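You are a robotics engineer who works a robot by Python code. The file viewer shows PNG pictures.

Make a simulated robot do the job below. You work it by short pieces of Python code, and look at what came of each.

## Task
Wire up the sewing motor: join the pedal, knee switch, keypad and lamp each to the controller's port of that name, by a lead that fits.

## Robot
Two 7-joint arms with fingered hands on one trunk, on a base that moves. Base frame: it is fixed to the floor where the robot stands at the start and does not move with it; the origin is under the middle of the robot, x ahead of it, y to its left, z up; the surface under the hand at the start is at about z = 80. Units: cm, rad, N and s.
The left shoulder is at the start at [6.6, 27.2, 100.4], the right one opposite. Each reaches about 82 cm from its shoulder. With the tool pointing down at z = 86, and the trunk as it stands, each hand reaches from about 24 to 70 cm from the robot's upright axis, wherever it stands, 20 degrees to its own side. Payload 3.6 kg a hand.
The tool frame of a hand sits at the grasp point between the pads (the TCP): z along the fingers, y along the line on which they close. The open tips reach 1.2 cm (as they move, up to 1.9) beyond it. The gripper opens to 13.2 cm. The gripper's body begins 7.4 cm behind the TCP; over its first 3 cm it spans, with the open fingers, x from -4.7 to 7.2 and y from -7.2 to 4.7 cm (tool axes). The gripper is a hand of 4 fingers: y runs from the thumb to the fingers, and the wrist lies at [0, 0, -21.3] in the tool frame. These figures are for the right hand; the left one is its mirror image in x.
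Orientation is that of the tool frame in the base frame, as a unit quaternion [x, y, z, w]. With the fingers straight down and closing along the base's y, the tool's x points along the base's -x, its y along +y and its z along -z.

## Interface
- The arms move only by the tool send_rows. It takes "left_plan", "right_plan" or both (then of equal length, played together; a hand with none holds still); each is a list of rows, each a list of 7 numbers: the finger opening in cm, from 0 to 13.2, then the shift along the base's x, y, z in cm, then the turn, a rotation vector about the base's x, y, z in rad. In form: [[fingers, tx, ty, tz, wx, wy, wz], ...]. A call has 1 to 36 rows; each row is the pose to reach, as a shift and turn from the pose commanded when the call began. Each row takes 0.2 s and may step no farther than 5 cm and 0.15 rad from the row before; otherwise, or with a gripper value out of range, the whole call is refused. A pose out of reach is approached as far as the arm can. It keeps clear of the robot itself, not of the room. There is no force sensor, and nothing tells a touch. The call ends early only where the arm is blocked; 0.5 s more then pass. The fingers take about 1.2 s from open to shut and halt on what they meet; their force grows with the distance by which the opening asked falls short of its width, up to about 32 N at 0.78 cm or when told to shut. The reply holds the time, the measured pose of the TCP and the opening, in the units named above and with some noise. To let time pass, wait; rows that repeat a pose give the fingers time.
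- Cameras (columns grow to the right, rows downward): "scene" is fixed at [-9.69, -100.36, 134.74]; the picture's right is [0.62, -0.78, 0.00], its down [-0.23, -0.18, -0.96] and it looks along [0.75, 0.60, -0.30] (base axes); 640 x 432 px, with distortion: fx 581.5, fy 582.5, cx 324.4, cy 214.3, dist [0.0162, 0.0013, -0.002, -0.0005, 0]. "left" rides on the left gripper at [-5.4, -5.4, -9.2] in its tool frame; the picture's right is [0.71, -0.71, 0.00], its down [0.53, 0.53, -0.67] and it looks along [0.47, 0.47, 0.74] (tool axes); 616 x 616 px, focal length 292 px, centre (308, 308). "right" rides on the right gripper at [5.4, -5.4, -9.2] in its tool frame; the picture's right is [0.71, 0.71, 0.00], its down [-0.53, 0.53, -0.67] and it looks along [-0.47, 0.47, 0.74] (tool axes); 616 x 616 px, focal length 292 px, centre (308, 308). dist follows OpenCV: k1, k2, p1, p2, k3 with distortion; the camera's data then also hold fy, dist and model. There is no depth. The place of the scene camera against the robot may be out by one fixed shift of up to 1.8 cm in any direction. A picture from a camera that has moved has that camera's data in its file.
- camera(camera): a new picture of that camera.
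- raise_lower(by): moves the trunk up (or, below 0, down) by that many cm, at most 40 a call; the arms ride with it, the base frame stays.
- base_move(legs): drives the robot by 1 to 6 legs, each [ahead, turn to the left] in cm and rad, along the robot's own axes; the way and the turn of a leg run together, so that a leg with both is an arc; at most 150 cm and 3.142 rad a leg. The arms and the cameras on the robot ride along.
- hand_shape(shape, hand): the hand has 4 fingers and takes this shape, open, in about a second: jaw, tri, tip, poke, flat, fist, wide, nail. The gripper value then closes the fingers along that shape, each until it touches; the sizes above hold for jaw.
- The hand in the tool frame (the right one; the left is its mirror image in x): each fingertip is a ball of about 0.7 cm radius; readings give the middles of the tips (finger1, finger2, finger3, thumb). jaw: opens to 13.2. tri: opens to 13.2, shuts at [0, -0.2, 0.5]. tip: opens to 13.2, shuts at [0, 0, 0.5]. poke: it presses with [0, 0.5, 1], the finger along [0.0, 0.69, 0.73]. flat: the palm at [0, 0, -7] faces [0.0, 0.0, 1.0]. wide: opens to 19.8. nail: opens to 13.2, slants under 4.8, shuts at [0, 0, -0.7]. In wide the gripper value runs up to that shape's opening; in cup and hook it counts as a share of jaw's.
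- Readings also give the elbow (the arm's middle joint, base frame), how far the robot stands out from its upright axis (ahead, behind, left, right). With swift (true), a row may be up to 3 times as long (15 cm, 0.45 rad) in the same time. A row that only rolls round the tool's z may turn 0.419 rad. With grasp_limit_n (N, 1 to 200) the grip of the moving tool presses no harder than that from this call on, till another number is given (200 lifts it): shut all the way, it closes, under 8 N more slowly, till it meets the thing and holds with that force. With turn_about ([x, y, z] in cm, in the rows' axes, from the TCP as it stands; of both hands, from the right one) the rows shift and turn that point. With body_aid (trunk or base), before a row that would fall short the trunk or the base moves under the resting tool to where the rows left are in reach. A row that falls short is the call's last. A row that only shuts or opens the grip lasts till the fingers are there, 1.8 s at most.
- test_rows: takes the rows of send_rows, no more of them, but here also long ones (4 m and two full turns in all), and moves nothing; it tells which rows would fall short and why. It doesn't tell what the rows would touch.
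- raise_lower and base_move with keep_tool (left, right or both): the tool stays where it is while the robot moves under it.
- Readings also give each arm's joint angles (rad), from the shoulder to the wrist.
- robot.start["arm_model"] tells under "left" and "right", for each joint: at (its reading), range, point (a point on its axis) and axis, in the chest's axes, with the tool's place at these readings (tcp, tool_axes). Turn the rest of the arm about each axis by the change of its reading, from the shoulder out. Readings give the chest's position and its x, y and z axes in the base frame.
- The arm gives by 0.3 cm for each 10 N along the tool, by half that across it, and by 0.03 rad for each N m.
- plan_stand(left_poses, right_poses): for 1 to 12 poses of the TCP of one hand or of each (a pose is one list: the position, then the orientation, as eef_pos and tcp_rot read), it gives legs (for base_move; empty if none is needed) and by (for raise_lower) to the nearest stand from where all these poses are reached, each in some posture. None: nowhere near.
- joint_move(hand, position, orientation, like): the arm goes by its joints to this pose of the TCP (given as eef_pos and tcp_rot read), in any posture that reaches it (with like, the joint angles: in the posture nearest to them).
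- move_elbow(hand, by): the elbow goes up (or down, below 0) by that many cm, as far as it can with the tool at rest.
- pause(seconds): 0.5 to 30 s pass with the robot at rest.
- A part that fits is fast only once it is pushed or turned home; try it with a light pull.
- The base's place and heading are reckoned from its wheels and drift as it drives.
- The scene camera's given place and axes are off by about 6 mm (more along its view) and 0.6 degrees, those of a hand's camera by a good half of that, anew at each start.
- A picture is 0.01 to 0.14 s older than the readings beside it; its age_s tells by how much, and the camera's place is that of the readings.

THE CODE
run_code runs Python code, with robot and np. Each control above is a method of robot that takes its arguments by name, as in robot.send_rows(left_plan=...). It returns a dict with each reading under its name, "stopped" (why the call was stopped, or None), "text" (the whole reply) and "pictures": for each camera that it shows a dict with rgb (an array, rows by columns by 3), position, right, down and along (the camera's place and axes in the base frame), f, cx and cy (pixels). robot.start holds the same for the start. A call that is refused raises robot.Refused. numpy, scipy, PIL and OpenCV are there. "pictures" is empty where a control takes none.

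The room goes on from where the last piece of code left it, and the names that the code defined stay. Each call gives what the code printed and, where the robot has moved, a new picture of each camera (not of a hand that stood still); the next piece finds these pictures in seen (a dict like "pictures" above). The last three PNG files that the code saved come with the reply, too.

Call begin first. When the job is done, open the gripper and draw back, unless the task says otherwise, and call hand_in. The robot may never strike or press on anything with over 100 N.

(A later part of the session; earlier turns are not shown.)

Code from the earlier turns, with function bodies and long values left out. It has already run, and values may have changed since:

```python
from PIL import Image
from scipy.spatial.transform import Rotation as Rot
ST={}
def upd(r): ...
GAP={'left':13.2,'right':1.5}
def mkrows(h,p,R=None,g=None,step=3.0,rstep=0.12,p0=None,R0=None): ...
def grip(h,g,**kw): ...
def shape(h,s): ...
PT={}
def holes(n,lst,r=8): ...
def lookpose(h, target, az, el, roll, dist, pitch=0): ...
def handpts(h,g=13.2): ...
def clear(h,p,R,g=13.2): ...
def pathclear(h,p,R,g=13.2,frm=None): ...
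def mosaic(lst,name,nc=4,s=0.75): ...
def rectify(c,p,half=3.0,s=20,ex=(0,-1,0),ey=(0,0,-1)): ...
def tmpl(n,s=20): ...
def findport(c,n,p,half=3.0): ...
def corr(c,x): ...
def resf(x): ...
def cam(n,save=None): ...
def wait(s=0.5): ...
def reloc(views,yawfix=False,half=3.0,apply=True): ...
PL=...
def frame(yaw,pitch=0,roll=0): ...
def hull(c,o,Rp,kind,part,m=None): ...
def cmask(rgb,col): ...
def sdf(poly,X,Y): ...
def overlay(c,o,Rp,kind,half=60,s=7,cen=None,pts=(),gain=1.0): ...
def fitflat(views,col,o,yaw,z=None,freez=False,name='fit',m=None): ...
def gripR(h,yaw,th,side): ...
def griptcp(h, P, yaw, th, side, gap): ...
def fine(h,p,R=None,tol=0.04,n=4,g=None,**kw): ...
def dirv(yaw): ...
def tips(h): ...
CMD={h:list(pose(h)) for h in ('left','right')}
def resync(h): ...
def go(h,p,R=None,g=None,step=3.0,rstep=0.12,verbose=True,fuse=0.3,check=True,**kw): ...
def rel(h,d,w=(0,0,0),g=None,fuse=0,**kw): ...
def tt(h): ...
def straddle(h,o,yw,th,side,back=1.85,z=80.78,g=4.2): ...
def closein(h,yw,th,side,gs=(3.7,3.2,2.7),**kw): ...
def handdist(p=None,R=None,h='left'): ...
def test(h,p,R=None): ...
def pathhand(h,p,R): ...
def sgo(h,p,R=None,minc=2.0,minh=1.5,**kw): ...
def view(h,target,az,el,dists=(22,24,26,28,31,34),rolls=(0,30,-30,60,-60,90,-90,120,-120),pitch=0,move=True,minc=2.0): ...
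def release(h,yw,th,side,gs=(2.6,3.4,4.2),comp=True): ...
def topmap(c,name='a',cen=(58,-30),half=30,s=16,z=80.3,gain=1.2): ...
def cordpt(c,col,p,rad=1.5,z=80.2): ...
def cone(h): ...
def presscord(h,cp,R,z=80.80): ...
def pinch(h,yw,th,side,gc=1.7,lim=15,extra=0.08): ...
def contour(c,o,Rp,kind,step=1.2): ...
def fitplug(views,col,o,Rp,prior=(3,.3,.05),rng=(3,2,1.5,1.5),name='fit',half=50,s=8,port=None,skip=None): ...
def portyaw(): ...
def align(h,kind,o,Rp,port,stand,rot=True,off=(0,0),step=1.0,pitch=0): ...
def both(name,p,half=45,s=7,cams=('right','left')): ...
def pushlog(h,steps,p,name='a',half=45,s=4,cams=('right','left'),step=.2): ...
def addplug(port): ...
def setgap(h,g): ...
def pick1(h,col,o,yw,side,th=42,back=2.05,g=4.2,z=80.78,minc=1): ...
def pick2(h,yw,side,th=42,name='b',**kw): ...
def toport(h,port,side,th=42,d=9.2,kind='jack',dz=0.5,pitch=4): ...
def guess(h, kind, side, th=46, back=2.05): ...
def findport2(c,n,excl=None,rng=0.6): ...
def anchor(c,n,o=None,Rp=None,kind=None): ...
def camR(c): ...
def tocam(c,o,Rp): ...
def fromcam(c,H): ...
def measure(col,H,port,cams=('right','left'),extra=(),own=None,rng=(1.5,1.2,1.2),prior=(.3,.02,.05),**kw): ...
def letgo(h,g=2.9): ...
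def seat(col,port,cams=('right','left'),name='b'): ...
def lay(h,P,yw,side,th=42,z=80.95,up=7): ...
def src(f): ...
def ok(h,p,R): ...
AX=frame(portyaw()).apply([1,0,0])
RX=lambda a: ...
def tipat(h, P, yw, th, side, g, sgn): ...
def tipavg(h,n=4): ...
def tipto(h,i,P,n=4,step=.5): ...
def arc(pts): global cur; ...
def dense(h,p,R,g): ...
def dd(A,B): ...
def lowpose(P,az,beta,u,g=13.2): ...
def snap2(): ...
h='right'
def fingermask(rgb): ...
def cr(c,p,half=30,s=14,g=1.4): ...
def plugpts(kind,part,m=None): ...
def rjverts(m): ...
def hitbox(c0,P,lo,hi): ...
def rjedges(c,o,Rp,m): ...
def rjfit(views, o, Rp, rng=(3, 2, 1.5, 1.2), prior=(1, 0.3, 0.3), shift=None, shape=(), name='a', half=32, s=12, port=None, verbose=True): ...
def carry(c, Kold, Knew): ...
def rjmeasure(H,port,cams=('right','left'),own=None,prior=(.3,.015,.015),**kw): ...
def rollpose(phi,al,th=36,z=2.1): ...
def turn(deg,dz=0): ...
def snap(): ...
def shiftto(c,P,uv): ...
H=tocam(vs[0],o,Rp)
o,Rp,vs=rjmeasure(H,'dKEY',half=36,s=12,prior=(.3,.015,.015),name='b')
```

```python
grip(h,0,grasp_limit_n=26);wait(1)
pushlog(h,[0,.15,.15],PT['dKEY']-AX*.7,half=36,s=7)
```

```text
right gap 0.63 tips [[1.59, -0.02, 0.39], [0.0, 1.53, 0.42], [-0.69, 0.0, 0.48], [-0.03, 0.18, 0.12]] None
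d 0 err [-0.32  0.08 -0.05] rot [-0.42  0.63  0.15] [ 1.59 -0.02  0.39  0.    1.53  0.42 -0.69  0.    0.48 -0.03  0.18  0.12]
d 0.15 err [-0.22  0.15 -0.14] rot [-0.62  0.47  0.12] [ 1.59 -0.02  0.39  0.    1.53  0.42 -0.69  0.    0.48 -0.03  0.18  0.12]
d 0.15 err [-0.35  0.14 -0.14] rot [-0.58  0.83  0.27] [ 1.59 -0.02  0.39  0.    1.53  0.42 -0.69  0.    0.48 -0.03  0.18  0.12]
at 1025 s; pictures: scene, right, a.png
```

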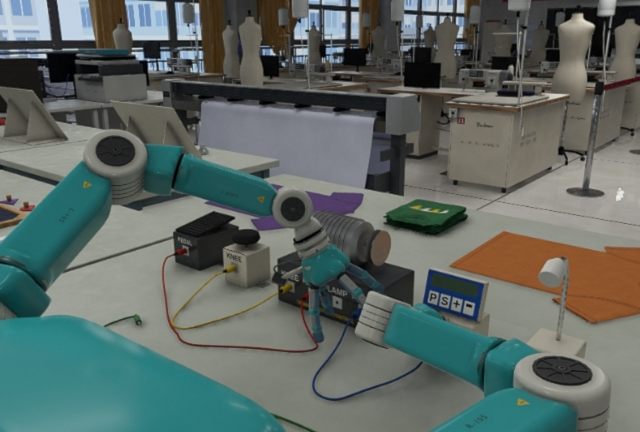

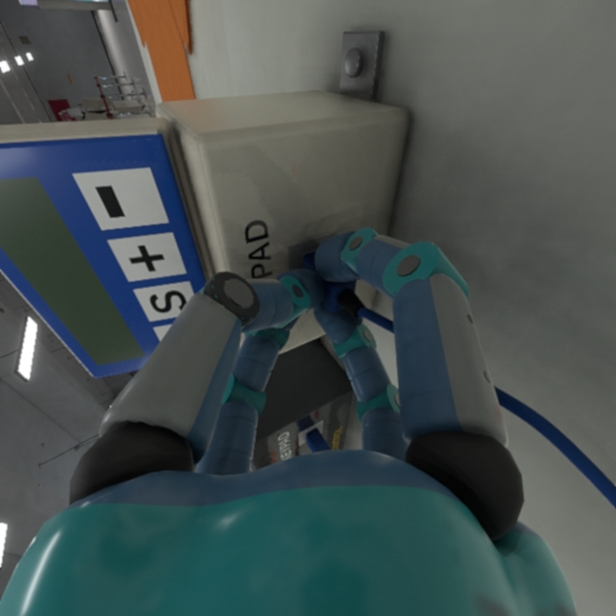

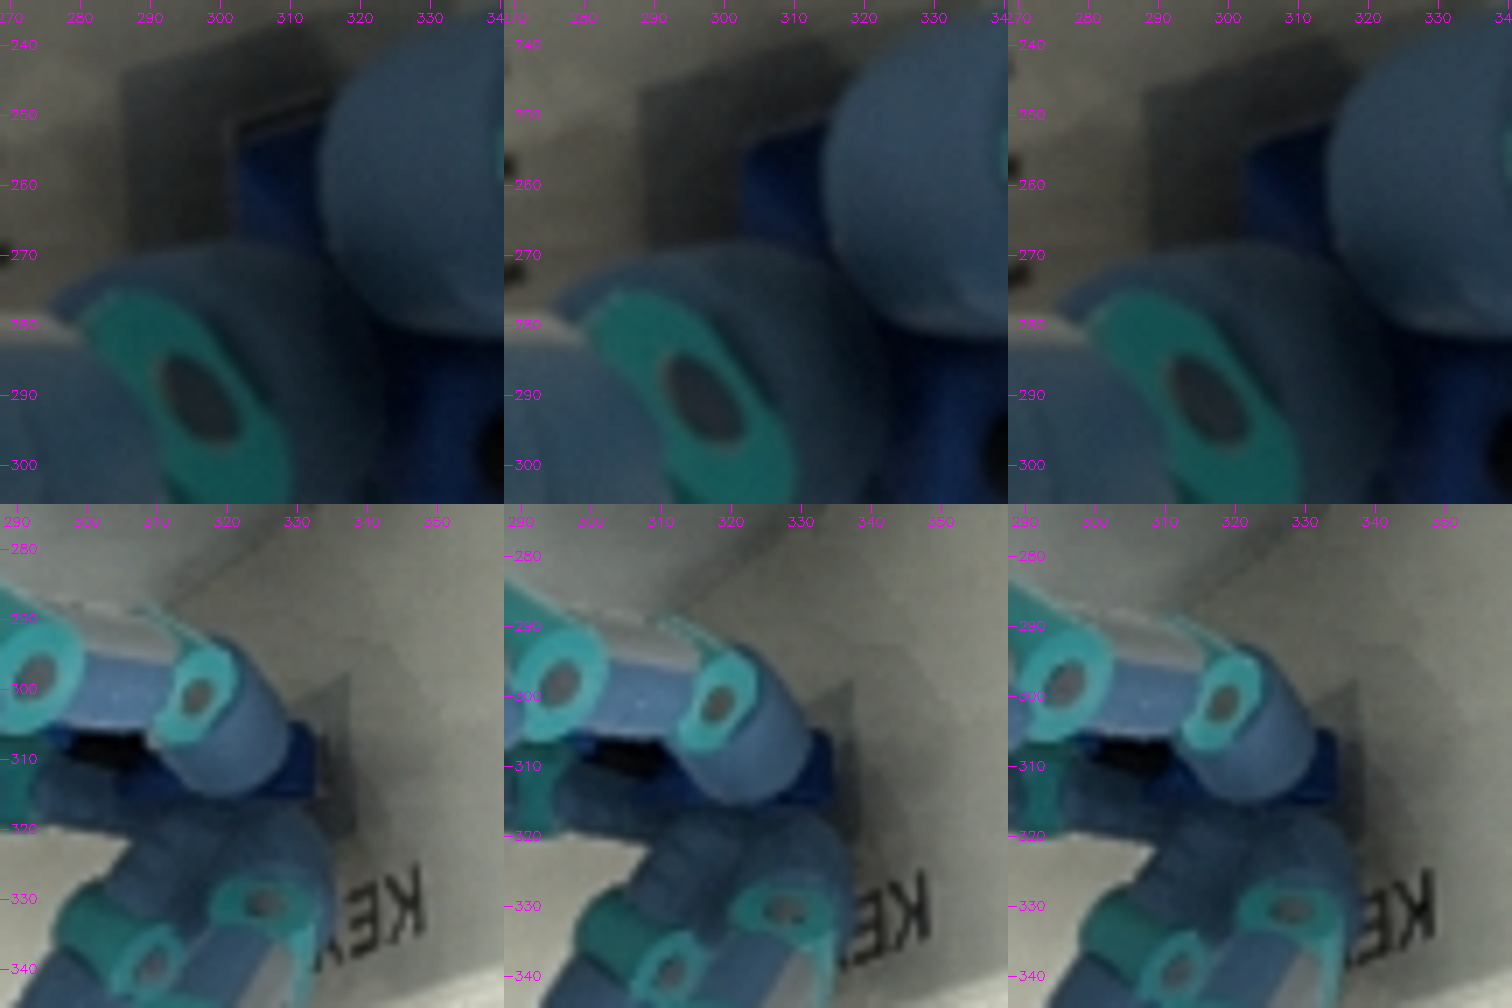

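```python
pushlog(h,[.25,-.6,-.3,.8],PT['dKEY']-AX*.7,half=36,s=6)
```

```text
d 0.25 err [-0.59  0.14 -0.14] rot [-0.57  1.09  0.49] [ 1.59 -0.02  0.39  0.    1.53  0.42 -0.69  0.    0.48 -0.03  0.18  0.12]
d -0.6 err [-0.01  0.12 -0.14] rot [-0.46  0.27 -0.  ] [ 1.59 -0.02  0.39  0.    1.53  0.42 -0.69  0.    0.48 -0.03  0.18  0.12]
d -0.3 err [ 0.19  0.1  -0.08] rot [-0.21 -0.08  0.23] [ 1.59 -0.02  0.39  0.    1.53  0.42 -0.69  0.    0.48 -0.07  0.19  0.17]
d 0.8 err [-0.56  0.13 -0.08] rot [-0.55  0.57  0.37] [ 1.59 -0.02  0.39  0.    1.53  0.42 -0.69  0.    0.48 -0.02  0.33  0.03]
at 1029 s; pictures: scene, a.png
```

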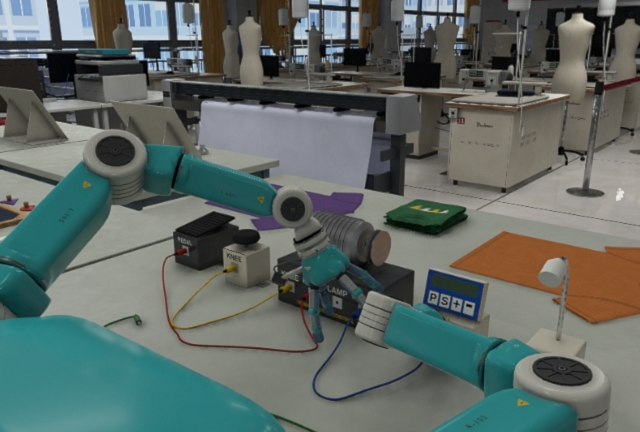

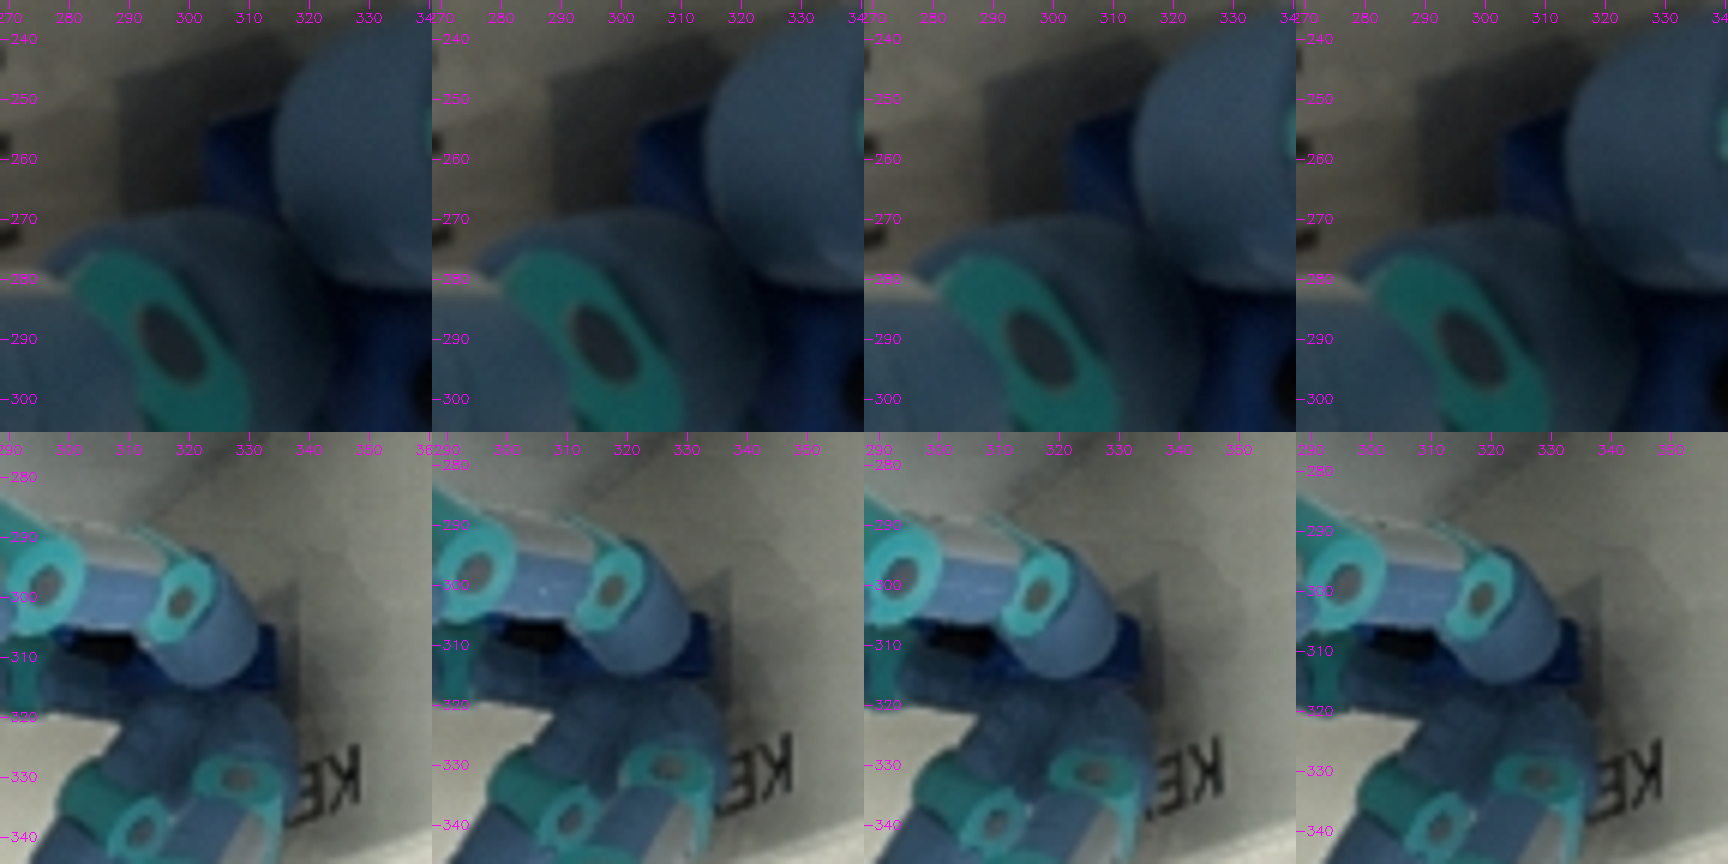

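```python
rel(h,-AX*.4,step=.2,verbose=False,check=False)
upd(robot.send_rows(right_plan=[[0,0,0,0,0,0,0]],grasp_limit_n=15))
letgo(h);addplug('dKEY')
vs=seat('blue','dKEY')
```

```text
open [ 2.21 -0.04  0.5   0.02  2.47  0.51 -1.97  0.09  0.4   0.13 -1.67  0.33] [-0.3   0.13  0.08]
[ 2.34  0.    0.56  0.02  2.43  0.52 -2.4  -0.03  0.48  0.   -2.44  0.53]
right at [ 67.63 -60.44  91.63] err [ 0.07 -0.02 -0.04] rot err 0.006 gap 3.51 j [ 1.67  0.78 -1.24  1.98  0.62 -1.58 -0.77]
anchor right 0.91 [0.03 0.02 0.06]; anchor left 0.95 [ 0.02  0.06 -0.12];
at 1036 s; pictures: scene, right, b.png
```

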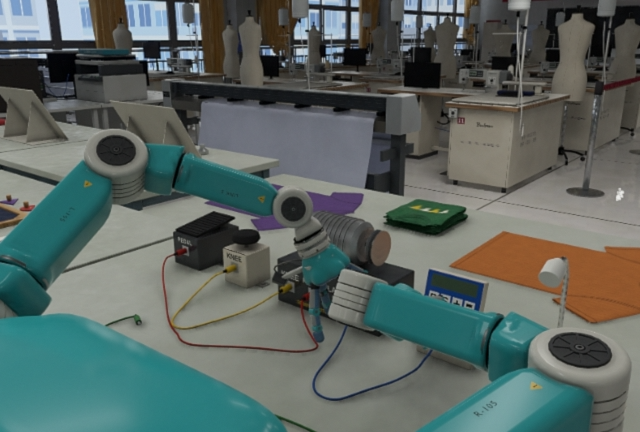

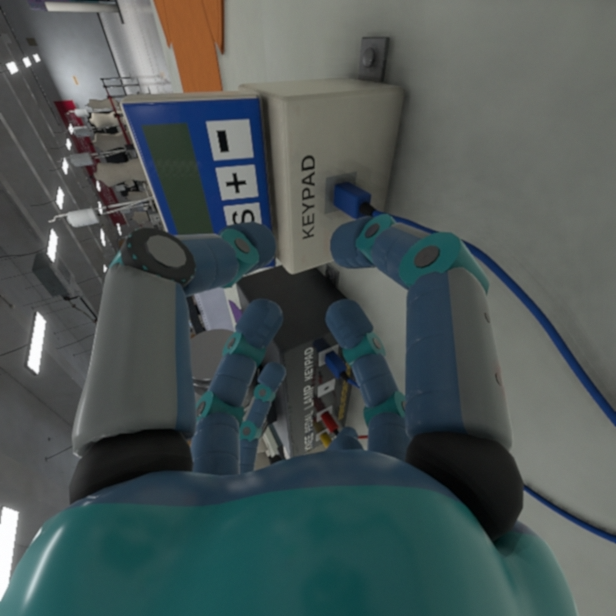

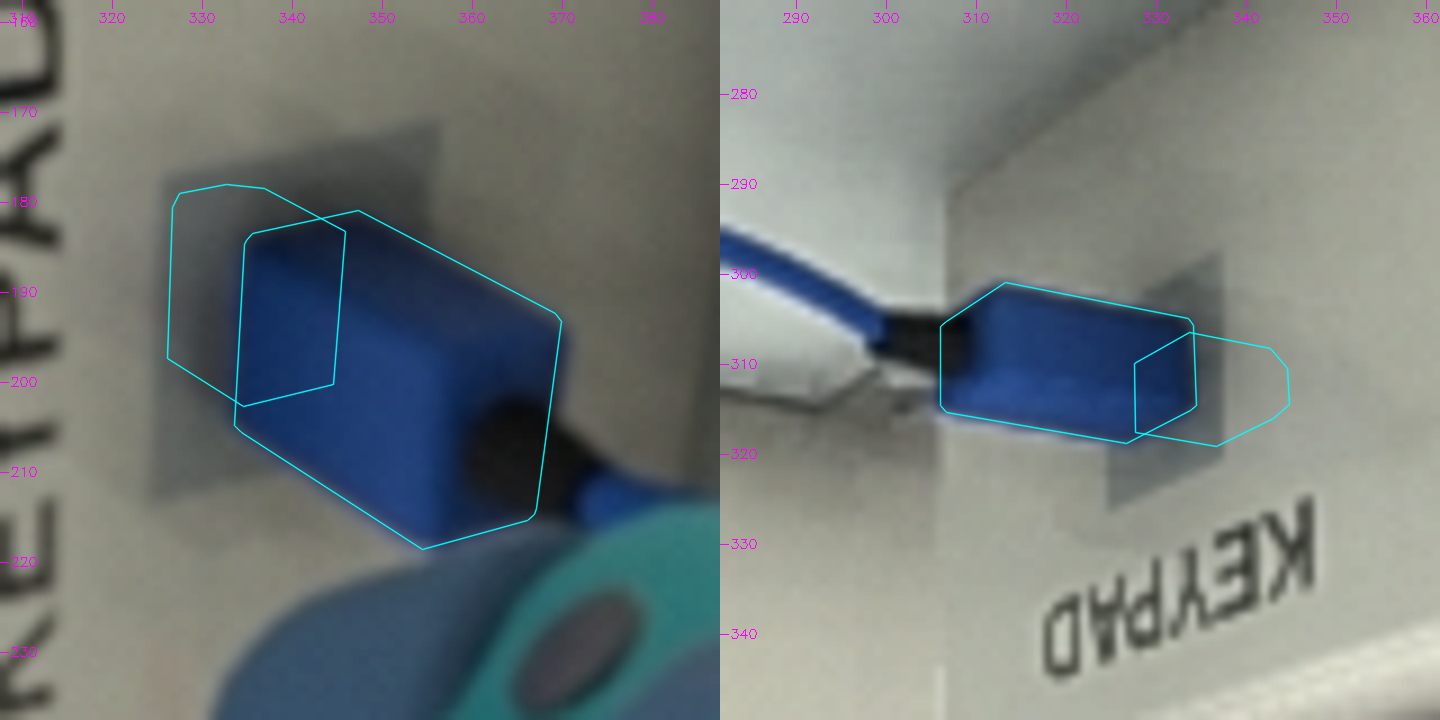

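```python
rel('left',[-5,8,8],step=2,verbose=False)
rel(h,[-8,-4,6],step=2,verbose=False);setgap(h,13.2)
TL=view('left',[50,-15,80],0,65,dists=(36,40,33))
TR=view('right',[50,-68,80],-20,65,dists=(30,33,36))
a=topmap(TL,None,cen=(55,-22),half=26,s=16);b=topmap(TR,None,cen=(55,-62),half=26,s=16)
mosaic([a,b],'a',2,1)
```

```text
view 36 0 [ 39.45 -15.   101.62]
view 30 0 [ 42.47 -65.26  96.18]
at 1048 s; pictures: scene, right, left, a.png
```

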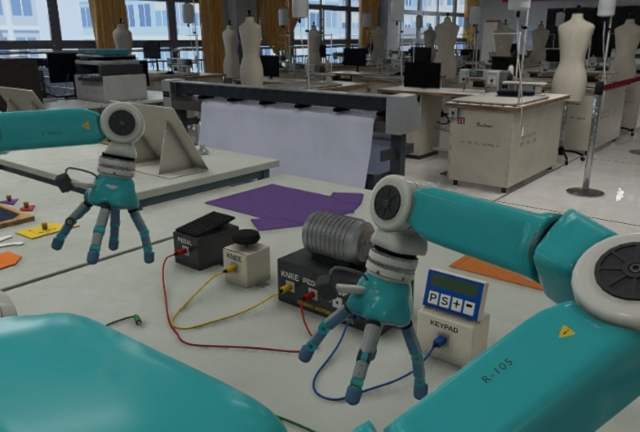

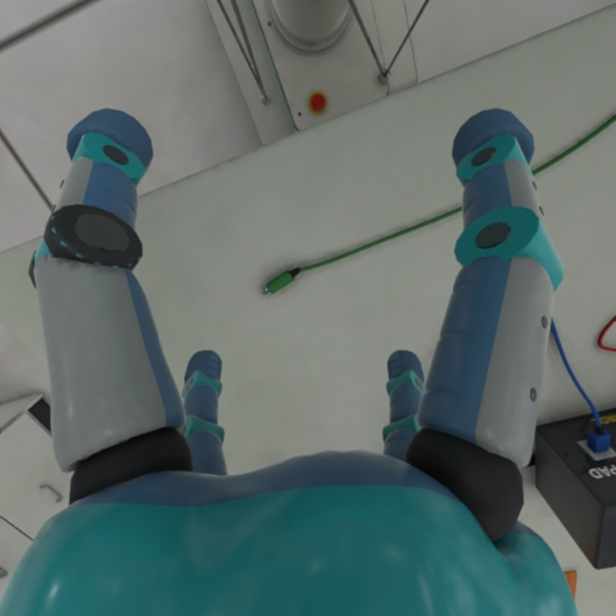

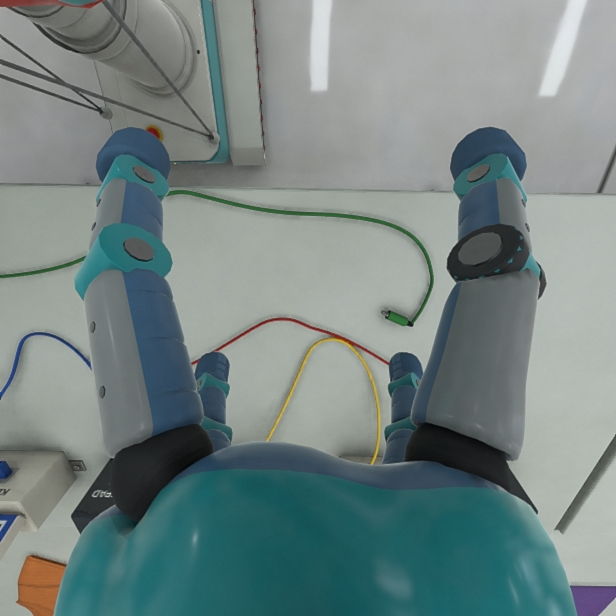

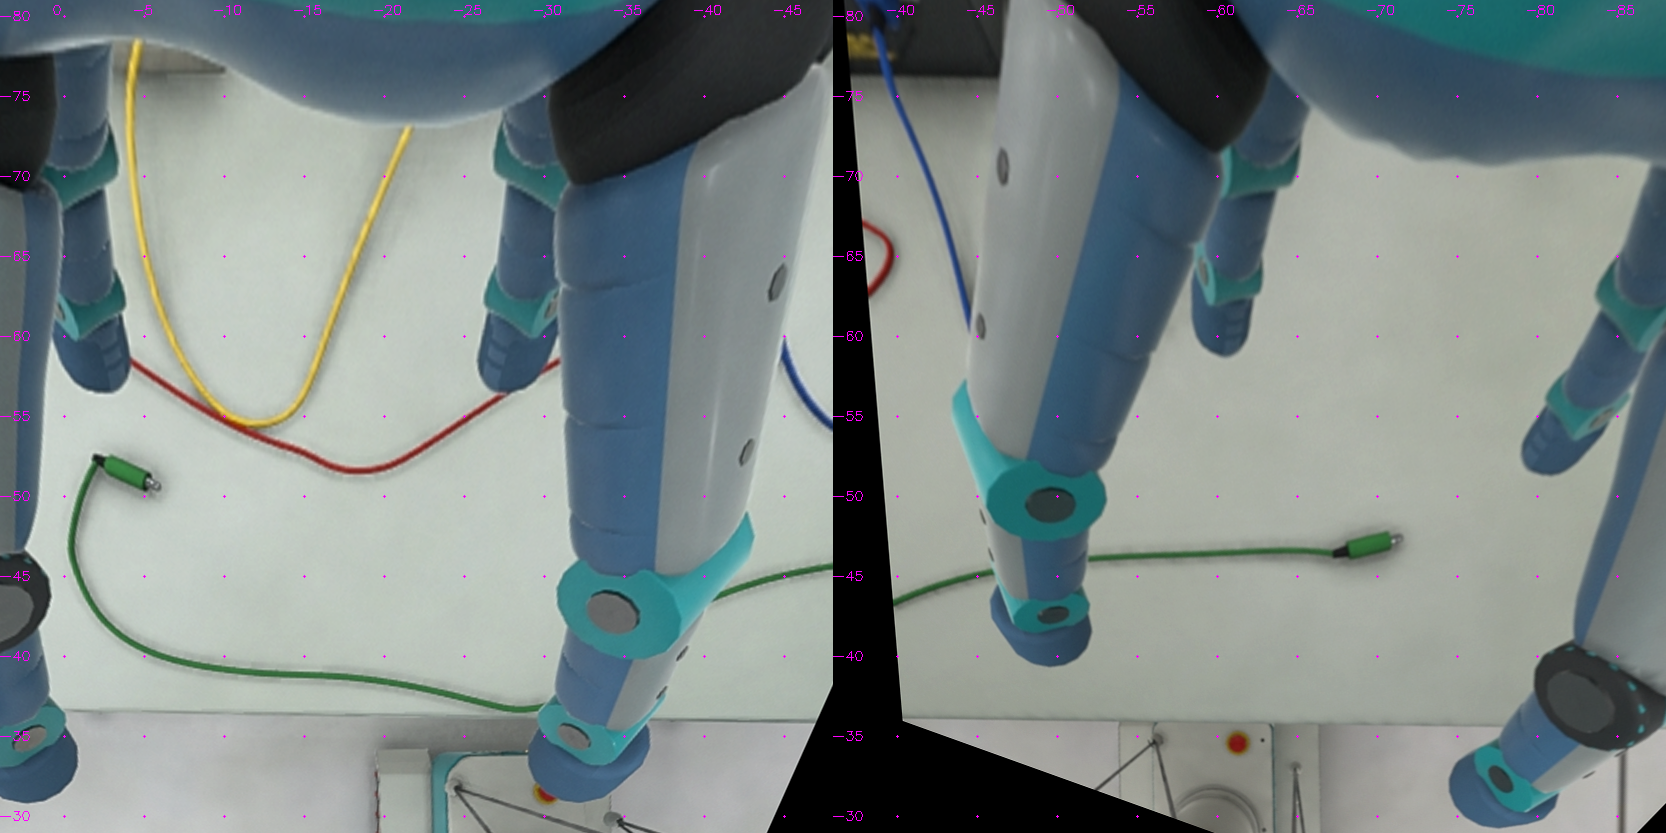

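```python
oL,yL=fitflat([TL],'green',[50.9,-5.2],-115,name='a')
oR,yR=fitflat([TR],'green',[47.2,-70.8],-78,name='b')
for hh,side,o_,y_ in (('left','L',oL,yL),('left','R',oL,yL),('right','R',oR,yR),('right','L',oR,yR)):
    p,R=griptcp(hh,o_-dirv(y_)*2.05+[0,0,.25],y_,42,side,4.2)
    t=test(hh,p,R);print(hh,side,t[:420].replace('\n',' | '))
print(ST['left_joint angles'],ST['right_joint angles'],[j['range'] for j in robot.start['arm_model']['left']['joints']] if 'joints' in robot.start['arm_model']['left'] else robot.start['arm_model']['left'].keys())
```

```text
green front centre [50.85 -5.05 80.55] yaw -114.8
green front centre [ 47.16 -70.65  80.55] yaw -76.2
left L left hand would fall short: row 1, 2, 3, 4, 5, 6, 7, 8, 9 (row 1: joint 1, 7 at its end (1 is at the shoulder); short by 2.2 cm and 0.244 rad; another posture of the arm reaches the last pose; with body_aid the robot looks for a place from which the rows are in reach) | left fingertips at the last pose, as now bent (base frame): [[57.4, -3.3, 78.7], [48.0, 1.0, 78.7], [44.8, -5.9, 85.6], [54.2, -10.2, 85.6]]
left R every row is in reach | left fingertips at the last pose, as now bent (base frame): [[44.8, -5.9, 85.6], [54.1, -10.1, 85.5], [57.4, -3.2, 78.7], [48.0, 1.1, 78.7]]
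right R every row is in reach | right fingertips at the last pose, as now bent (base frame): [[41.1, -67.5, 78.7], [51.2, -65.1, 78.7], [53.0, -72.5, 85.6], [43.0, -74.9, 85.6]]
right L right hand would fall short: row 9, 10 (row 9: joint 1, 3, 7 at its end (1 is at the shoulder); short by 0.3 cm and 0.035 rad; another posture of the arm reaches the last pose; with body_aid the robot looks for a place from which the rows are in reach) | right fingertips at the last pose, as now bent (base frame): [[53.0, -72.5, 85.6], [43.0, -75.0, 85.6], [41.1, -67.5, 78.7], [51.1, -65.1, 78.8]]
[2.939, 1.539, -2.424, 1.922, -0.723, 1.845, 3.007] [2.136, 1.122, -1.44, 1.972, 2.409, -1.539, 0.866] dict_keys(['at', 'range', 'point', 'axis', 'slides', 'tcp', 'tool_axes'])
at 1048 s; pictures: scene, a.png, b.png
```

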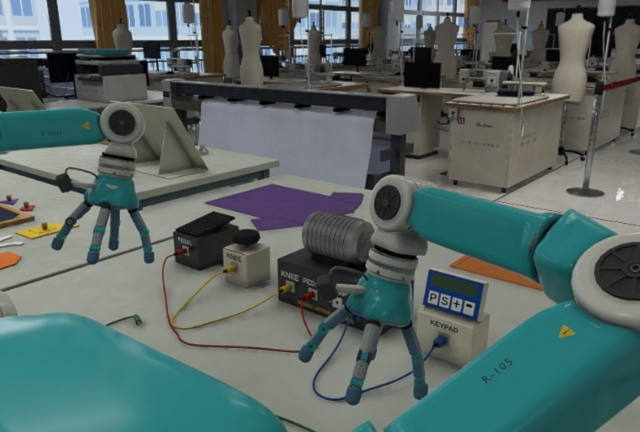

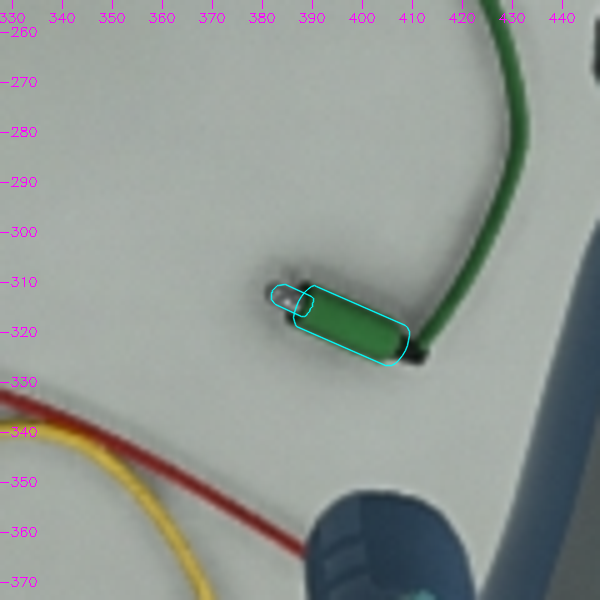

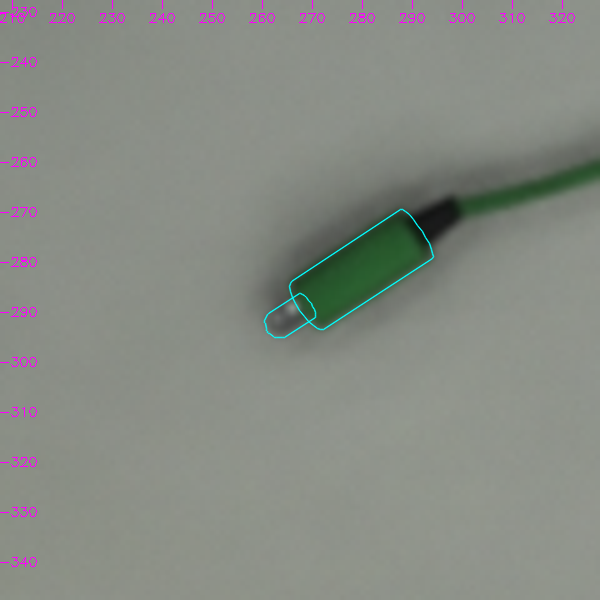

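```python
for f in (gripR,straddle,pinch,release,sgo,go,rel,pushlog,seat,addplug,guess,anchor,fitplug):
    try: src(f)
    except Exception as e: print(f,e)
print(PL['barrel'])
for hh in ('left','right'):
  for side in 'LR':
    p,R=griptcp(hh,PT['cLAMP']-AX*3+[0,0,0],np.degrees(portyaw()),46,side,1.6)
    print(hh,side,p,test(hh,p,R)[:200].replace('\n',' | '))
```

```text
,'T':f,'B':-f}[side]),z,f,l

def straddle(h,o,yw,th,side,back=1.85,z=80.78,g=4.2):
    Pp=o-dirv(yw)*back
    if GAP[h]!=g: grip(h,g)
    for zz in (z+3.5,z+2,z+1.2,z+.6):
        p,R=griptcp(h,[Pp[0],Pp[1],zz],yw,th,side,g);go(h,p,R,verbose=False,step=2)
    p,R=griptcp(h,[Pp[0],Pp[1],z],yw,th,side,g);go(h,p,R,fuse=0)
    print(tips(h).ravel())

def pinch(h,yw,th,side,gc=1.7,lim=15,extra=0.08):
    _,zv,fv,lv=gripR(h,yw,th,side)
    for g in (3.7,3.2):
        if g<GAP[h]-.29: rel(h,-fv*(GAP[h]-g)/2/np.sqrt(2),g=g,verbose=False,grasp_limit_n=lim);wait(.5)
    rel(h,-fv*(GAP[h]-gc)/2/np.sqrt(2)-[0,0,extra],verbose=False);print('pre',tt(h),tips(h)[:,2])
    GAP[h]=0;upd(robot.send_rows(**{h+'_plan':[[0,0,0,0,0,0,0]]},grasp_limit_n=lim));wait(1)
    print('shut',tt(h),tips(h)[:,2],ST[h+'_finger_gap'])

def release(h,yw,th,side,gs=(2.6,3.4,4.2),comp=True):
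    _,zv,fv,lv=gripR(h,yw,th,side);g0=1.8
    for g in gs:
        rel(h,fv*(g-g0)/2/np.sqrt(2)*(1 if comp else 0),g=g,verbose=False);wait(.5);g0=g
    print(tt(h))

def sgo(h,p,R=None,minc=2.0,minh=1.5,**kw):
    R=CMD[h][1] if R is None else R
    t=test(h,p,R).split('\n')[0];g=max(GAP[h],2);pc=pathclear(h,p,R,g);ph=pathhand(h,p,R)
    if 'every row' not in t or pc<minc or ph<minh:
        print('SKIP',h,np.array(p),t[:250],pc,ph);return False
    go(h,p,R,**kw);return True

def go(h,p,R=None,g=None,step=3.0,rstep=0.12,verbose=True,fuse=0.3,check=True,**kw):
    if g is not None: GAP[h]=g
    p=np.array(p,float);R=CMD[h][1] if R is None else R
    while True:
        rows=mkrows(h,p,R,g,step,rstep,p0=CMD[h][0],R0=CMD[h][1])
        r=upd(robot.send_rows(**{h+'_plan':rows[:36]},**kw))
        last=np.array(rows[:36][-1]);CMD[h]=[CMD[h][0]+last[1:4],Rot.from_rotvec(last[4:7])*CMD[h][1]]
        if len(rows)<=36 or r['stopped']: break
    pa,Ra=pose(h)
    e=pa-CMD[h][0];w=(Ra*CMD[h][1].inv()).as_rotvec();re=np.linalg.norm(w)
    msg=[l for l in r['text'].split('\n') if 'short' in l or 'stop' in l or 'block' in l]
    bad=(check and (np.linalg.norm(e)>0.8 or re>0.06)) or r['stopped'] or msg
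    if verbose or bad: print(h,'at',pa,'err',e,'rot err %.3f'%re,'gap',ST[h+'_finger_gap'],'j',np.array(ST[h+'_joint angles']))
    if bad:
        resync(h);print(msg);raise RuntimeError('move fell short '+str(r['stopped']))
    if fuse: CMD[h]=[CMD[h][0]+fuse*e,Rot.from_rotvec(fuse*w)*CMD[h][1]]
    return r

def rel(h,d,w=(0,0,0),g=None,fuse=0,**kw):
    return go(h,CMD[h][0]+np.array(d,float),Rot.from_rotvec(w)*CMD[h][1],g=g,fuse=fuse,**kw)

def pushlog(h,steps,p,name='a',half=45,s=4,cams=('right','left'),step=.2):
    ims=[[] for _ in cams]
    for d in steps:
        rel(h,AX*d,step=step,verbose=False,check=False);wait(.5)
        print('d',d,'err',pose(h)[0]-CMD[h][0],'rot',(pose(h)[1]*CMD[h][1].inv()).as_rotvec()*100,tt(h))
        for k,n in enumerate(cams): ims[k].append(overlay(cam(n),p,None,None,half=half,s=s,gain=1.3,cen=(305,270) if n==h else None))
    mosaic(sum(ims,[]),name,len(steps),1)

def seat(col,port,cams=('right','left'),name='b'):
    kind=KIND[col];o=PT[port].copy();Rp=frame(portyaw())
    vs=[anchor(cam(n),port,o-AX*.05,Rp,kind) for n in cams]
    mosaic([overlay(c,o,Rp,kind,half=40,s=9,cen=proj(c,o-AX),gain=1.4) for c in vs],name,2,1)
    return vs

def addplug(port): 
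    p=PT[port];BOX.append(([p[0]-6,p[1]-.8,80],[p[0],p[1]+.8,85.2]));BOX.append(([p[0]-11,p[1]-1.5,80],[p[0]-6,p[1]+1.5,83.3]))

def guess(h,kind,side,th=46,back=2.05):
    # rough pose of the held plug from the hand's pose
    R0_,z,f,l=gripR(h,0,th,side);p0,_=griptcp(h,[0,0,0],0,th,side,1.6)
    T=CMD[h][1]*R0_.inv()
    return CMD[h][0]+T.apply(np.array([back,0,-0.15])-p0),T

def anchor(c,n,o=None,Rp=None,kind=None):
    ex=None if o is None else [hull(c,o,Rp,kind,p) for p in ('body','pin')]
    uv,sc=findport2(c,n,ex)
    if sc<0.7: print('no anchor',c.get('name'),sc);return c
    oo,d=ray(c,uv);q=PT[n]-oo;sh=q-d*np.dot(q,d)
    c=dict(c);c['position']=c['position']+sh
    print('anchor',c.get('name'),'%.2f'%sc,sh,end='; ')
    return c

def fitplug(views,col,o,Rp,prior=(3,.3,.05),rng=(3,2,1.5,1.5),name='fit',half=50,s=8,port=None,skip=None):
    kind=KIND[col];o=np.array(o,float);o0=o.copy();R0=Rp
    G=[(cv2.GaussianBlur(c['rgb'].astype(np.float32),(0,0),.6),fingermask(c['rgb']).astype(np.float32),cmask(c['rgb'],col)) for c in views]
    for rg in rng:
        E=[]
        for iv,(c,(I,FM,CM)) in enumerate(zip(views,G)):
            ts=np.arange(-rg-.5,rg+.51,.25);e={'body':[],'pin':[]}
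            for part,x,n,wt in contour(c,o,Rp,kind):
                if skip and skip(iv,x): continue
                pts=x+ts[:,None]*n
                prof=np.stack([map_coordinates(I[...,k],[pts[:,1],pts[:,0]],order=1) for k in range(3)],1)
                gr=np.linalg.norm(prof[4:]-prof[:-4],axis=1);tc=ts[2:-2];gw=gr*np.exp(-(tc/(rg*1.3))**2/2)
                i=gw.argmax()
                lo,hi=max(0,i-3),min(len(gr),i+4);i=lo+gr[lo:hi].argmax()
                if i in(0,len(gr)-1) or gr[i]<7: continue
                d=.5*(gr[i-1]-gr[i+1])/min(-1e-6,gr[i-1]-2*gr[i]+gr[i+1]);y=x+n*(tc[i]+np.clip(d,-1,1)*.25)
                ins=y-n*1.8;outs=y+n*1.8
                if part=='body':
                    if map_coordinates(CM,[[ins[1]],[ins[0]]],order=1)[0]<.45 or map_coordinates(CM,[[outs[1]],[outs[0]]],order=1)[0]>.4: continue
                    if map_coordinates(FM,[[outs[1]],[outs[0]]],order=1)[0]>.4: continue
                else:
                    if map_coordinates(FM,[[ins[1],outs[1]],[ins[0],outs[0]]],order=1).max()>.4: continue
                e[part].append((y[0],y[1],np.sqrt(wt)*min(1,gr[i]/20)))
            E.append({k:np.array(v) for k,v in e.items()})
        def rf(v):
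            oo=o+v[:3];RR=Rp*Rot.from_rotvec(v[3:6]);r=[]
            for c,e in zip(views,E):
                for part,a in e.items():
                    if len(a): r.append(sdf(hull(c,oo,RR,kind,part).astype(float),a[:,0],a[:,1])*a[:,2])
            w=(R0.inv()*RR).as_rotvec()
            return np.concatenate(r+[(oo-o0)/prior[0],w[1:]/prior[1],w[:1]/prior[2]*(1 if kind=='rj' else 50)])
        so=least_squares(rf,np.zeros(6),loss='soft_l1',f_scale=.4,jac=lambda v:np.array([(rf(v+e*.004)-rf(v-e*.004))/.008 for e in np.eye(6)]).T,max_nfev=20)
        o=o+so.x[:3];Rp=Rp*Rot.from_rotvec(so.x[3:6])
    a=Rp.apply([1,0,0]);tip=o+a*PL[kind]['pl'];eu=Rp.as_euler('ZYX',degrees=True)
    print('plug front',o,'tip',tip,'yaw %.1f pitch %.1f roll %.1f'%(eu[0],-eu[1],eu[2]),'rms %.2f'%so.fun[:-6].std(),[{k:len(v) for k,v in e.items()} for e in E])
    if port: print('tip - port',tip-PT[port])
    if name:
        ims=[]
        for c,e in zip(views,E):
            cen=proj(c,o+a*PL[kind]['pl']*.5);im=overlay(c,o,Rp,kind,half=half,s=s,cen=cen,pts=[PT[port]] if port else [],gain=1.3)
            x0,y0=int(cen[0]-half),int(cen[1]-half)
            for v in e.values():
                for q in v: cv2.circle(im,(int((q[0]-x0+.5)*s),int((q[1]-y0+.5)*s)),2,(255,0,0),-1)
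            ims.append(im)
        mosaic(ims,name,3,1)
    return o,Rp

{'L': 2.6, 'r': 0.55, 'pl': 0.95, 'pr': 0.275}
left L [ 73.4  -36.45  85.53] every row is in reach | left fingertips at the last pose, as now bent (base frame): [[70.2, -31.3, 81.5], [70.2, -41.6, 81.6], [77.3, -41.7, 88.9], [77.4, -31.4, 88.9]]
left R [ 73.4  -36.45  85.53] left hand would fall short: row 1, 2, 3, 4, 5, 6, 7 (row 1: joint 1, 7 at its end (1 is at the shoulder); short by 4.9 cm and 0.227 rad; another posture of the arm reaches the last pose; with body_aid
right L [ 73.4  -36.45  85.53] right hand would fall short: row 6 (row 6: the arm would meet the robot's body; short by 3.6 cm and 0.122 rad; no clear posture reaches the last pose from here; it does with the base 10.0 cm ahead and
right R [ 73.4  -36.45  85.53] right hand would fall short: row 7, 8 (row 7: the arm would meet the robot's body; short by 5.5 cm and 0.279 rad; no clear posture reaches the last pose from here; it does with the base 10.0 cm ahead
at 1048 s; pictures: scene
```

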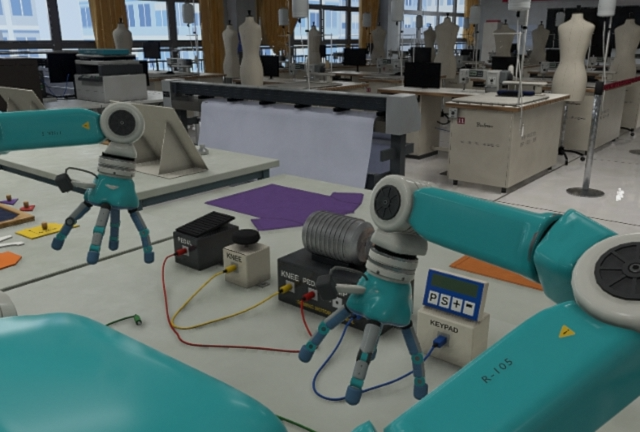

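```python
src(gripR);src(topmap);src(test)
for P in ([50,-24],[48,-14],[46,-28]):
  for yw in (-80,-60,-40,-20,0):
    s=''
    for side in 'LR':
        p,R=griptcp('left',[P[0],P[1],80.8],yw,42,side,4.2)
        t=test('left',p,R).split('\n')[0]
        s+=side+(' ok ' if 'every row' in t else ' NO ')+'clr %.1f  '%clear('left',p,R,4.2)
    print(P,yw,s)
Image.fromarray(TL['rgb']).save('a.png')
```

```text
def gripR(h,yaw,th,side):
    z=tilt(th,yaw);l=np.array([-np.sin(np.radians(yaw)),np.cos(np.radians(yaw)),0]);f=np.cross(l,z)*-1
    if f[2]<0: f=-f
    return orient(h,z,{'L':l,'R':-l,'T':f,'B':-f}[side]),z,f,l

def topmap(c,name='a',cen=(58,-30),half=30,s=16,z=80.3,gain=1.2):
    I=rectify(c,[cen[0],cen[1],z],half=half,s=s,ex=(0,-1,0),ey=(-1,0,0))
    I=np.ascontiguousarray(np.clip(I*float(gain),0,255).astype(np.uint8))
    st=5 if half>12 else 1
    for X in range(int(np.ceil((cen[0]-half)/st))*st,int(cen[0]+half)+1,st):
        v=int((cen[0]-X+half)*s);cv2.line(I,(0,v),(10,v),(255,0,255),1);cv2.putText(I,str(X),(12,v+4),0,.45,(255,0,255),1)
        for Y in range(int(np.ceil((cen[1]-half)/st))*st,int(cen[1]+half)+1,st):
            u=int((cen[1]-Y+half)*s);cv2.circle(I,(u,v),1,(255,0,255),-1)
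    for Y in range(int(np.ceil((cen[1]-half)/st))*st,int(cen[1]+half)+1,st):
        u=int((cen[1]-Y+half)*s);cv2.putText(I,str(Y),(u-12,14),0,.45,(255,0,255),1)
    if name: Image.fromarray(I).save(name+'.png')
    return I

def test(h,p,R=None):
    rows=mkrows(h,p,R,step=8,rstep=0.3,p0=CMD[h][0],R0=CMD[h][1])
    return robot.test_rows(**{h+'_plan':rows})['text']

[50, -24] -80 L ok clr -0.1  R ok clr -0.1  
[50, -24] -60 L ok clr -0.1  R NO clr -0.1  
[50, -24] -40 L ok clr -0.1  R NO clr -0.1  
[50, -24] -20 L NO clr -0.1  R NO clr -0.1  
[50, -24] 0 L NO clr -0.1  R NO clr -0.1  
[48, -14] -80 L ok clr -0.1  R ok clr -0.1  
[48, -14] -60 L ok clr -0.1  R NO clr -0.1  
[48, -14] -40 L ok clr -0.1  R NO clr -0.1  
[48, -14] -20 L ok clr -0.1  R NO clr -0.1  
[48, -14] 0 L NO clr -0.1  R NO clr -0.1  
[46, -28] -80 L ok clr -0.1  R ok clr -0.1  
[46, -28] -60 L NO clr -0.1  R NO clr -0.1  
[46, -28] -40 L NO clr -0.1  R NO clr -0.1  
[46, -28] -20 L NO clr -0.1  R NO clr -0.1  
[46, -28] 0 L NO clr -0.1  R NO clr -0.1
at 1048 s; pictures: scene, a.png
```

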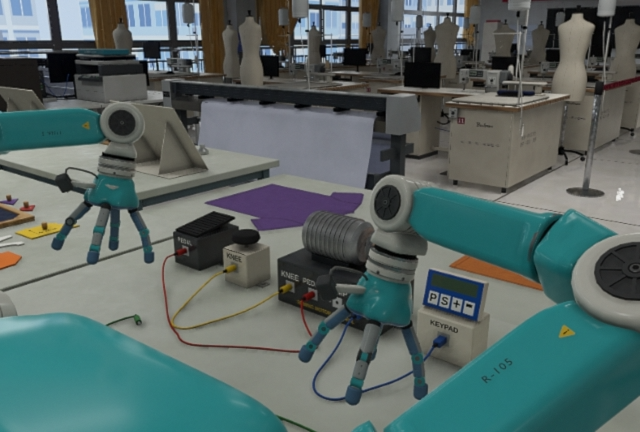

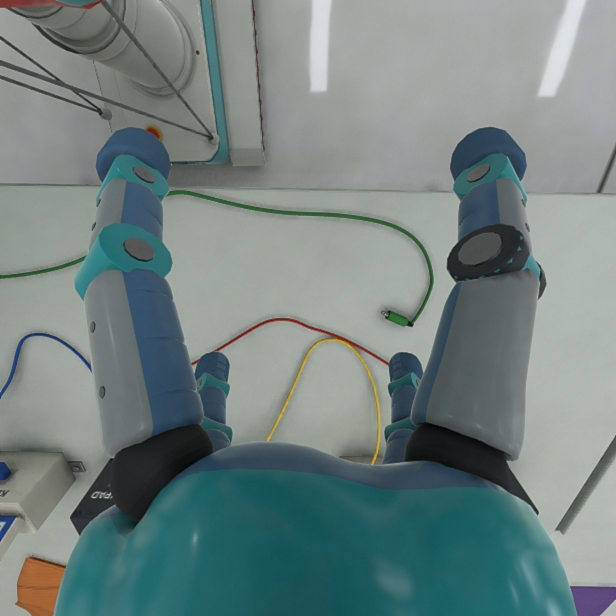

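```python
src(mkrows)
def testvia(h,L):
    p0,R0=CMD[h];rows=[];pp,RR=p0,R0
    for p,R in L:
        n=int(max(1,np.ceil(np.linalg.norm(p-pp)/10),np.ceil((R*RR.inv()).magnitude()/.3)))
        w=(R*RR.inv()).as_rotvec()
        for i in range(1,n+1):
            q=pp+(p-pp)*i/n;Q=Rot.from_rotvec(w*i/n)*RR
            rows.append([GAP[h],*(q-p0),*(Q*R0.inv()).as_rotvec()])
        pp,RR=p,R
    rows=[[float(x) for x in r] for r in rows]
    return len(rows),robot.test_rows(**{h+'_plan':rows})['text']
Pp=oL-dirv(yL)*2.05
tg=griptcp('left',[Pp[0],Pp[1],80.8],yL,42,'L',4.2)
v1=griptcp('left',[48,-14,90],-60,42,'L',4.2)
v2=griptcp('left',[Pp[0],Pp[1],87],yL,42,'L',4.2)
print(testvia('left',[v1,v2,tg]))
print(testvia('left',[v2,tg]))
print(ST['left_joint angles'])
print([ (j['range']) for j in robot.start['arm_model']['left']['joints']] if 'joints' in robot.start['arm_model']['left'] else robot.start['arm_model']['left'])
```

```text
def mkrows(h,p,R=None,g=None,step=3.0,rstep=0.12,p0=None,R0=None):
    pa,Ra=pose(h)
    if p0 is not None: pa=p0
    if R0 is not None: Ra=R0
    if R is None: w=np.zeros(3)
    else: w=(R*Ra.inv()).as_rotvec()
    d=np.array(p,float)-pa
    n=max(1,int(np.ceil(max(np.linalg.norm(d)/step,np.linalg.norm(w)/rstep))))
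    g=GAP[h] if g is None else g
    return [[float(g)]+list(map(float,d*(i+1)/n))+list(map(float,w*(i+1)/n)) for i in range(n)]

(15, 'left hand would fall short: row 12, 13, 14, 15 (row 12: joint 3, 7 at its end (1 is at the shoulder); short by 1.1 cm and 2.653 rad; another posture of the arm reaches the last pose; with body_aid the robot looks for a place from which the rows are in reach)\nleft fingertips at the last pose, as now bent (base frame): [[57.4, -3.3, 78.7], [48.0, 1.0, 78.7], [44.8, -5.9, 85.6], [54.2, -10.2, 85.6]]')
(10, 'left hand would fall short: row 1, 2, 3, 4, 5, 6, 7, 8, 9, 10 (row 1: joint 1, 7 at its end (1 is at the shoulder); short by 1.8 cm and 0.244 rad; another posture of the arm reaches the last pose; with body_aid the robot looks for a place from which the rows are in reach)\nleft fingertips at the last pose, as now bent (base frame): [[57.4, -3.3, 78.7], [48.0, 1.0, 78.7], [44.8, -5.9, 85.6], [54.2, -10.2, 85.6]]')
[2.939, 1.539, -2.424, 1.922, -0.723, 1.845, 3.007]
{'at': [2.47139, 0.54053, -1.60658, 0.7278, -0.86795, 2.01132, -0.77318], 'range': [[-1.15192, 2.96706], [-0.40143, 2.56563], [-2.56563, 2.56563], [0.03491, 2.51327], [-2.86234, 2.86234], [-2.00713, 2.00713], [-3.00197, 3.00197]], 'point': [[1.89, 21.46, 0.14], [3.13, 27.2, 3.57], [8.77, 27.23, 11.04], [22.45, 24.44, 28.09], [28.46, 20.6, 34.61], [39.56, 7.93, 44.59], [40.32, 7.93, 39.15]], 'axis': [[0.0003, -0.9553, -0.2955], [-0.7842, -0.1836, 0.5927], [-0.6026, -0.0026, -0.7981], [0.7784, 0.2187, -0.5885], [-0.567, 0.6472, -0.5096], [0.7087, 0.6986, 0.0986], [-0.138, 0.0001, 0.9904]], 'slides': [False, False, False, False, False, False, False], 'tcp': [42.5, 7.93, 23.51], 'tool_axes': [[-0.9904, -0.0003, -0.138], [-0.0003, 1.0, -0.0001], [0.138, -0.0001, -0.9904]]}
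at 1048 s; pictures: scene
```

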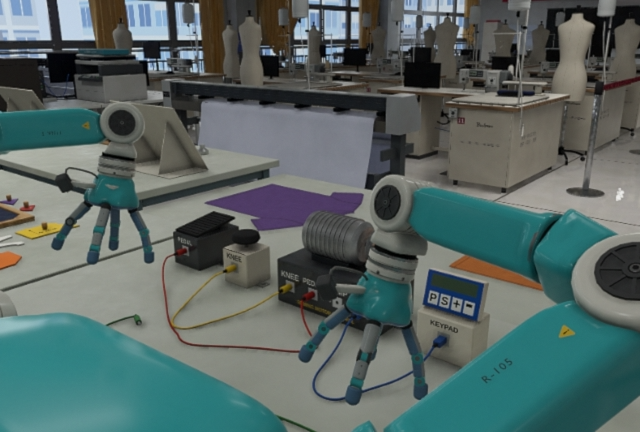

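```python
a1=griptcp('left',[Pp[0],Pp[1],87],yL,42,'R',4.2);a2=griptcp('left',[Pp[0],Pp[1],80.8],yL,42,'R',4.2)
for P,yw in (([47,-10],-75),([47,-10],-65),([47,-12],-80),([48,-6],-60)):
    b1=griptcp('left',[P[0],P[1],84],yw,42,'R',4.2);b2=griptcp('left',[P[0],P[1],80.8],yw,42,'R',4.2)
    c1=griptcp('left',[P[0],P[1],90],yw,42,'L',4.2);c2=griptcp('left',[P[0],P[1],80.8],yw,42,'L',4.2)
    d=griptcp('left',PT['cLAMP']-AX*12.5+[0,0,.5],0,46,'L',1.6)
    print(P,yw,testvia('left',[a1,a2,a1,b1,b2])[1][:150].split('\n')[0],'|||',testvia('left',[a1,b1,c1,c2,d])[1][:150].split('\n')[0])
```

```text
[47, -10] -75 every row is in reach ||| every row is in reach
[47, -10] -65 every row is in reach ||| left hand would fall short: row 11, 12, 13, 14, 15, 16 (row 11: joint 2, 7 at its end (1 is at the shoulder); short by 0.8 cm and 0.314 rad; another p
[47, -12] -80 every row is in reach ||| every row is in reach
[48, -6] -60 every row is in reach ||| every row is in reach
at 1048 s; pictures: scene
```

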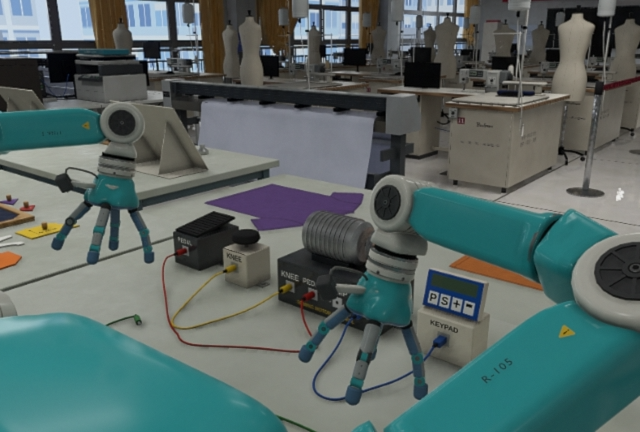

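```python
c=pick1('left','green',oL,yL,'R',th=42,back=1.5,g=4.2)
```

```text
left at [51.02 -4.83 88.36] err [ 0.01 -0.13  0.14] rot err 0.003 gap 4.13 j [ 2.01  1.52 -2.19  1.2  -0.43  1.74  1.77]
left at [50.93 -4.72 82.5 ] err [-0.08 -0.02  0.05] rot err 0.003 gap 4.13 j [ 1.88  1.49 -2.19  1.23 -0.42  1.62  1.69]
[48.43 -5.54 83.38 51.93 -7.22 83.4  53.21 -4.45 80.76 49.64 -2.98 80.85]
at 1057 s; pictures: scene, left, a.png
```

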